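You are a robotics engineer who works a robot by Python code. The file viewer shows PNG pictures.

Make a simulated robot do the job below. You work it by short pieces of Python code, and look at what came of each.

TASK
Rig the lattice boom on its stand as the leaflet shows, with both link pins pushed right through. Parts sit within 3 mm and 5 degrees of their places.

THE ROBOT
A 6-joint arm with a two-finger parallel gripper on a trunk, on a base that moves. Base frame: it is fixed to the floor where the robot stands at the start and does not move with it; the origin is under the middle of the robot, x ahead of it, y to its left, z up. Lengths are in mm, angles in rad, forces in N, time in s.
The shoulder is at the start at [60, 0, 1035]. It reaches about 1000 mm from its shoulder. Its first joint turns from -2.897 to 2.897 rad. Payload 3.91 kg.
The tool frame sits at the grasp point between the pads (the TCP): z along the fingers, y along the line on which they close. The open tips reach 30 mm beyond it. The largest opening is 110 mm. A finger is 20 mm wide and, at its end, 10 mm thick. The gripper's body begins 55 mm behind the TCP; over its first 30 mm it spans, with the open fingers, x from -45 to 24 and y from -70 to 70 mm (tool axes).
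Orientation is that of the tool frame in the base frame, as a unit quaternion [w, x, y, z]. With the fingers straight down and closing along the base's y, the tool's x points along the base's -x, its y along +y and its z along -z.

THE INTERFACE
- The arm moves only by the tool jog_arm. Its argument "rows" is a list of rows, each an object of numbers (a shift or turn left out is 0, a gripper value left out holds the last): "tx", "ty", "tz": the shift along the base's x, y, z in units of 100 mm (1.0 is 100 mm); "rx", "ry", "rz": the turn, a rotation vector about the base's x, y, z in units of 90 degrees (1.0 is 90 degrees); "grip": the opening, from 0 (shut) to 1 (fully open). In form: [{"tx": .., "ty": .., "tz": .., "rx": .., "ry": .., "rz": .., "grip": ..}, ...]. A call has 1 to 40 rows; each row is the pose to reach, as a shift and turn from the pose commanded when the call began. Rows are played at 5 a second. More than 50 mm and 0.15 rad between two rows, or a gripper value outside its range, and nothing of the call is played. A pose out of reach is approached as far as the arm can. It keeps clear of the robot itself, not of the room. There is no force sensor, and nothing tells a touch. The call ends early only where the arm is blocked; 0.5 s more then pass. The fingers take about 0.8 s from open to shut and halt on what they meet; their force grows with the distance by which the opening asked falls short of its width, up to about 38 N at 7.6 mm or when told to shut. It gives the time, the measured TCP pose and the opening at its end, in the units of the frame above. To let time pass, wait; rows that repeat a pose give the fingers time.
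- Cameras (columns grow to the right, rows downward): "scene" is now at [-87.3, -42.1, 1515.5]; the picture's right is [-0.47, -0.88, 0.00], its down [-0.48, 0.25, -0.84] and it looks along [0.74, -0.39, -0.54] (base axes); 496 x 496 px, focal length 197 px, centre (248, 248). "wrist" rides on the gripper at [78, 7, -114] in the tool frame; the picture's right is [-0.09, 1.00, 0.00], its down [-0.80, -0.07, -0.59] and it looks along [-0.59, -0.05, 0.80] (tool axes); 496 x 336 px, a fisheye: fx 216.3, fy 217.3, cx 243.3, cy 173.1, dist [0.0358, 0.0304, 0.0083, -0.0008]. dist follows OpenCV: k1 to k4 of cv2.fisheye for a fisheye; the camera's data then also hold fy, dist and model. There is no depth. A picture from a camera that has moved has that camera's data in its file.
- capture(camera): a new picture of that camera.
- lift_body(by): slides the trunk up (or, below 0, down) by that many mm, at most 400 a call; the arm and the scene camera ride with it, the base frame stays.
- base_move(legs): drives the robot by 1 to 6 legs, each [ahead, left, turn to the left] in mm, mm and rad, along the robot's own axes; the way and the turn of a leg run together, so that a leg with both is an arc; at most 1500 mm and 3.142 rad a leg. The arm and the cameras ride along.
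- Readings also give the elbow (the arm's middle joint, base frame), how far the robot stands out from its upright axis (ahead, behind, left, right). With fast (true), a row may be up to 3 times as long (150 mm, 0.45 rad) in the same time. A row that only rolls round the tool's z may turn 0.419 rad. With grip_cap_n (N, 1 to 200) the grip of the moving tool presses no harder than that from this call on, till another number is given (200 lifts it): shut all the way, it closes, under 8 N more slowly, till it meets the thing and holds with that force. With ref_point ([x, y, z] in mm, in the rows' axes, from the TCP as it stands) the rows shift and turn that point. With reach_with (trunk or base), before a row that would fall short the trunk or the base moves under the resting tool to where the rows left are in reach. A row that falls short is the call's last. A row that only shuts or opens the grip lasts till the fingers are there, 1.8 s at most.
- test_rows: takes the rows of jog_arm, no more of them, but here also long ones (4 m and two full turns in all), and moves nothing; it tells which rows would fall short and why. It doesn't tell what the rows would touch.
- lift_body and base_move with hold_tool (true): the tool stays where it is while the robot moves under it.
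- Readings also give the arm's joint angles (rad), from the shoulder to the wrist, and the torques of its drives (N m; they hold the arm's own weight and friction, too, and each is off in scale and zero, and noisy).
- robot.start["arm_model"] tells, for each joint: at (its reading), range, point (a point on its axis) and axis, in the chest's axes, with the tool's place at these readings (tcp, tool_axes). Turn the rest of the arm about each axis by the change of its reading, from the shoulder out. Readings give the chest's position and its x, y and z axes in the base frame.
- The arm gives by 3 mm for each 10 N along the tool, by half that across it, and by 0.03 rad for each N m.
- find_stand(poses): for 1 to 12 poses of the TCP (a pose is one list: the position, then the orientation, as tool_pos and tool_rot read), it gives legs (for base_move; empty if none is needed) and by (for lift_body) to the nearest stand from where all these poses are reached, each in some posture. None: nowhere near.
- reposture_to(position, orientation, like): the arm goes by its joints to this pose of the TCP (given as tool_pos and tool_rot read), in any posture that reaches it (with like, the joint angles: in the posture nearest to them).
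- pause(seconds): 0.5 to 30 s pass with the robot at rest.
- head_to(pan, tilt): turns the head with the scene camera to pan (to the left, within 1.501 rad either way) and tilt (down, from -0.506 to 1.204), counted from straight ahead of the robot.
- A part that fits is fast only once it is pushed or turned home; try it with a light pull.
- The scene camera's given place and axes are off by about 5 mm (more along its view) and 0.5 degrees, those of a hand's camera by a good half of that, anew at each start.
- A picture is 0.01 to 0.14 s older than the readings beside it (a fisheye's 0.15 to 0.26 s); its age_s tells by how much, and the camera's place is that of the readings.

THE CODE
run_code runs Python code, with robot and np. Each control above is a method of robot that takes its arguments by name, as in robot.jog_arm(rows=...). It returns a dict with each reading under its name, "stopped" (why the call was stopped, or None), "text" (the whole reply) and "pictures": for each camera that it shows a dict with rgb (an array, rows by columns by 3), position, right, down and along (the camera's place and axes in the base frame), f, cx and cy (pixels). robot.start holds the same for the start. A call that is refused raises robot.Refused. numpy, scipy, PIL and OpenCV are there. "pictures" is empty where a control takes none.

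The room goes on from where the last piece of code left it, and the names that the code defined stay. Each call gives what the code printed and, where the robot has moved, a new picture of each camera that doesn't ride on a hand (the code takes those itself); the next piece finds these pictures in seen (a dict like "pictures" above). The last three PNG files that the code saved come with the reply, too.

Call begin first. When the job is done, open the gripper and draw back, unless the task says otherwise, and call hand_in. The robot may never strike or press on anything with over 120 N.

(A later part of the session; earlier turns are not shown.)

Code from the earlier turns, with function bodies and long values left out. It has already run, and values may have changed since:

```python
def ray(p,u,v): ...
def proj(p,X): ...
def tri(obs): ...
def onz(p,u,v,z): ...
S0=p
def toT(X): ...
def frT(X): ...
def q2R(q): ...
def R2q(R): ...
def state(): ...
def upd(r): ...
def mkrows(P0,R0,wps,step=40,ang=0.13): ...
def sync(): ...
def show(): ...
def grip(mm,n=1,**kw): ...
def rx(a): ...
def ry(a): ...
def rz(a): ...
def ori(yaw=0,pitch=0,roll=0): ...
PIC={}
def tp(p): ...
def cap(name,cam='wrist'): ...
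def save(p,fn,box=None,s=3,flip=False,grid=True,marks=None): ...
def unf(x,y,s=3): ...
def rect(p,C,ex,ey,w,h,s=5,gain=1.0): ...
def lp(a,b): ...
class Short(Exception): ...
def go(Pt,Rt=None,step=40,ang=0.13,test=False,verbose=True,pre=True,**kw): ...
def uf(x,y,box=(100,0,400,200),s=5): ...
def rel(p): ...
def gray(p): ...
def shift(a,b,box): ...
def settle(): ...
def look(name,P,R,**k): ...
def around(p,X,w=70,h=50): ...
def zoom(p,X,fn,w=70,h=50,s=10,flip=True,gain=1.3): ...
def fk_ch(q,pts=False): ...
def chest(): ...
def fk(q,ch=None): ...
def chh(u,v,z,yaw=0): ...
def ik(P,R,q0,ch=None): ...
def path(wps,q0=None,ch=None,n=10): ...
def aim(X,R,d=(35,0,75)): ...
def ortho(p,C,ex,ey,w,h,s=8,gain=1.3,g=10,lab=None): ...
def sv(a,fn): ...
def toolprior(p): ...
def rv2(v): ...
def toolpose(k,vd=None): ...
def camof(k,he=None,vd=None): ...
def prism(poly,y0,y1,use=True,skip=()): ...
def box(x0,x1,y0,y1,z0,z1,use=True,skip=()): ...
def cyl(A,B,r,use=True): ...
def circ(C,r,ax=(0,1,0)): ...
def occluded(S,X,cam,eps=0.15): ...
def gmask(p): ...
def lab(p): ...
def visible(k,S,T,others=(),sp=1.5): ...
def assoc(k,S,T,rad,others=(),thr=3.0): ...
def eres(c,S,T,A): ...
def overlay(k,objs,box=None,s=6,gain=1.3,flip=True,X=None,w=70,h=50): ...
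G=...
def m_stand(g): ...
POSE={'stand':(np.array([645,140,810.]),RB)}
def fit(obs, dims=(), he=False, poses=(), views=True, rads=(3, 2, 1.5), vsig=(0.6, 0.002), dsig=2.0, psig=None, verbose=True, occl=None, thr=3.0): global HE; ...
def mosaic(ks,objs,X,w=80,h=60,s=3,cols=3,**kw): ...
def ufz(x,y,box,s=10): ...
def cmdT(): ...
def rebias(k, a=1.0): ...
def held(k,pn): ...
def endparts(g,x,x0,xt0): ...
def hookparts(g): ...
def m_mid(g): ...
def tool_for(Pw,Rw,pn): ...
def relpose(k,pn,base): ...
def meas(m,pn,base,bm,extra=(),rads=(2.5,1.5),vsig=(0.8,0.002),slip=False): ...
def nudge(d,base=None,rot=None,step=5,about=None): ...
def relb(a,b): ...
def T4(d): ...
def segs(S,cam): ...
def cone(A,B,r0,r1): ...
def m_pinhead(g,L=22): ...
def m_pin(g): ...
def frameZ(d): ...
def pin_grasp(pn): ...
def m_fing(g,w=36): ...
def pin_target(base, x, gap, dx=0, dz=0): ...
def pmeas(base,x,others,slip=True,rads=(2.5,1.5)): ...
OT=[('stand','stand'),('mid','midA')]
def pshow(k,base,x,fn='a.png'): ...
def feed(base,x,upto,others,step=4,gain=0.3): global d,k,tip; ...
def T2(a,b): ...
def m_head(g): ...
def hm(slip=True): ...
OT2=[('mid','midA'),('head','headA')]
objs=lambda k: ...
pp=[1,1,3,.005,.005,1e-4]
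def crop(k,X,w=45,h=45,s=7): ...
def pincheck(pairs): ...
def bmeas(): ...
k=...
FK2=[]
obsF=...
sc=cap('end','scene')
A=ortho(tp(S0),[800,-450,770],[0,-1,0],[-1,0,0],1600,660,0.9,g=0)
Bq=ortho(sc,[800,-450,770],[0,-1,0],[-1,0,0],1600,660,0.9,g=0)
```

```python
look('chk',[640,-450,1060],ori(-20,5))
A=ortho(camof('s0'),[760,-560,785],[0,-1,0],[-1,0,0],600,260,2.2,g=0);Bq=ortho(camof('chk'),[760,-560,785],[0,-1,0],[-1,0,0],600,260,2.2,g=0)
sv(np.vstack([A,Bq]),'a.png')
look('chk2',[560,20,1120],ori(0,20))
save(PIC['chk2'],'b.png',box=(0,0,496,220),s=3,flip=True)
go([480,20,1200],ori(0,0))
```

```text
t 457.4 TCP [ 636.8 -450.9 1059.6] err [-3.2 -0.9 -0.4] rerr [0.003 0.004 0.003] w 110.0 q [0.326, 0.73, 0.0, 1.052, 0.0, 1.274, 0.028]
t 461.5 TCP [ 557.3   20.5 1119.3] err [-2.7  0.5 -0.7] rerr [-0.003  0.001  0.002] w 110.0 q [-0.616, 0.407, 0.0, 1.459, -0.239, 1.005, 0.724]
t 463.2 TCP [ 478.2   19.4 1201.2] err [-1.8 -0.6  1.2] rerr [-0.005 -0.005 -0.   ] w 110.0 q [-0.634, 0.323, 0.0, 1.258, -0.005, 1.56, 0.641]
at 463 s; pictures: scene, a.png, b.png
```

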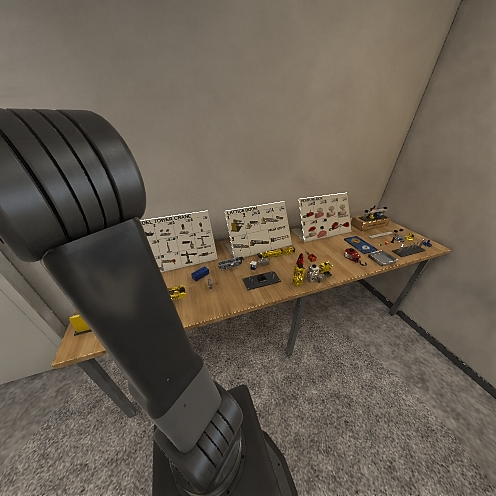

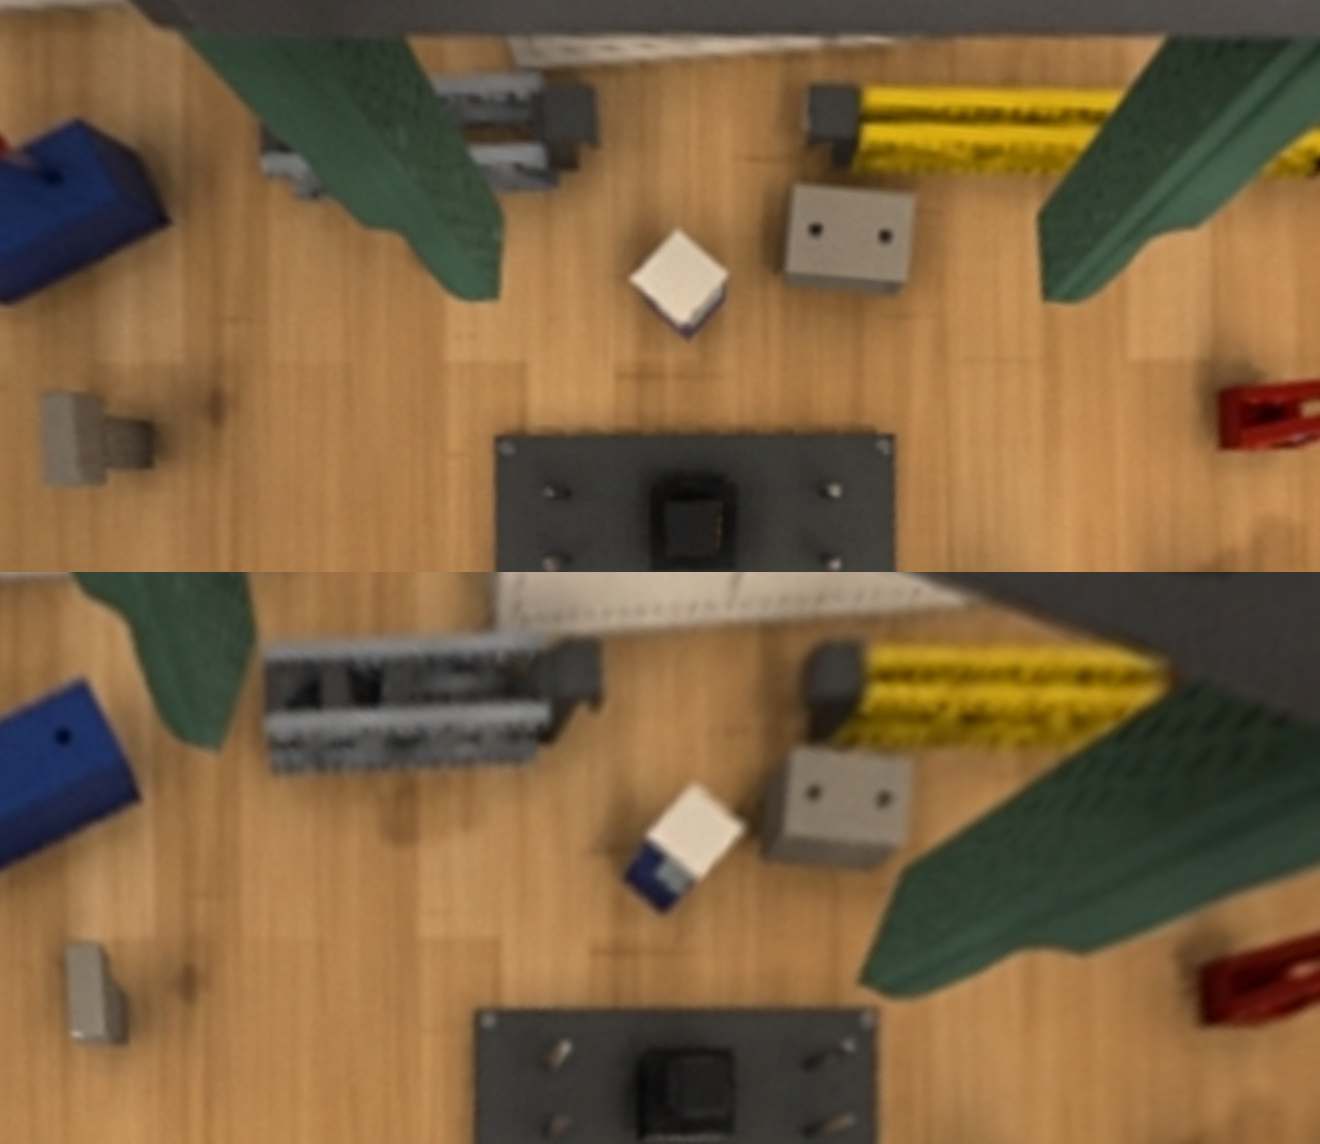

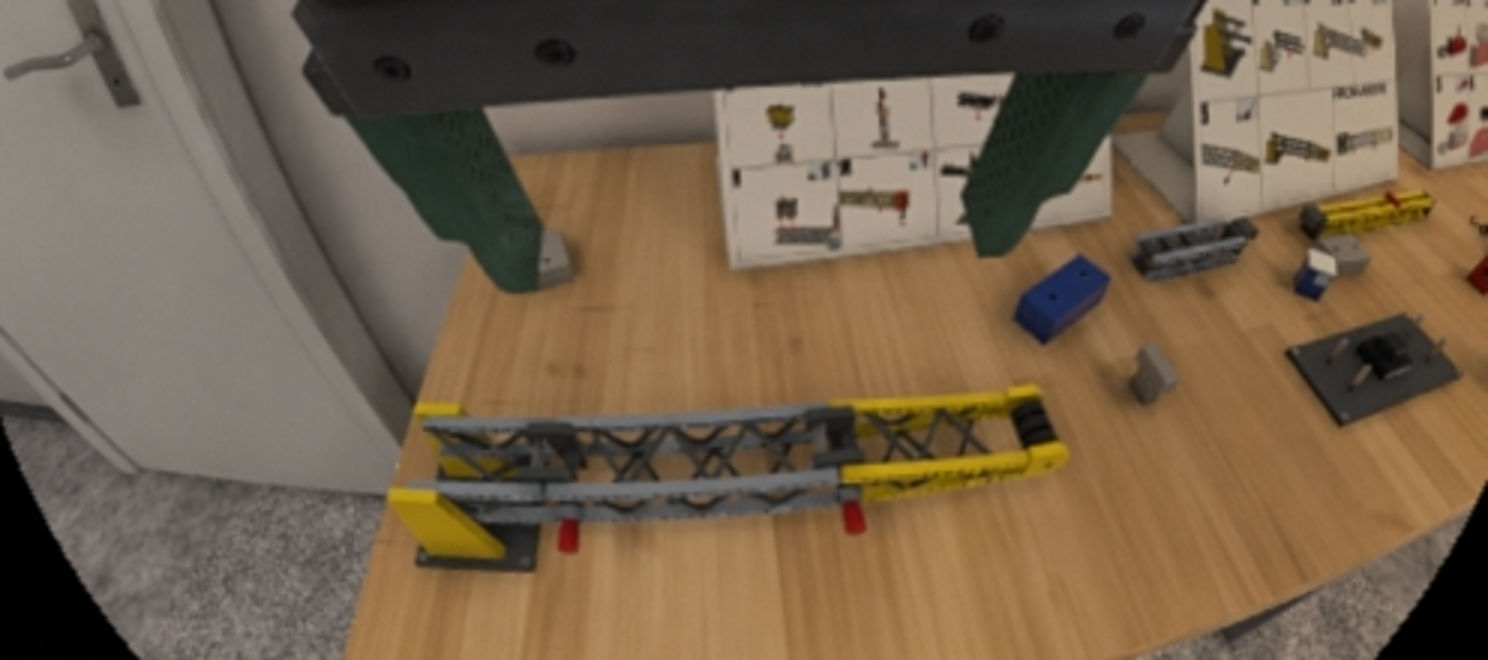

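Request:
hand_in()

```text
Handed in.
```

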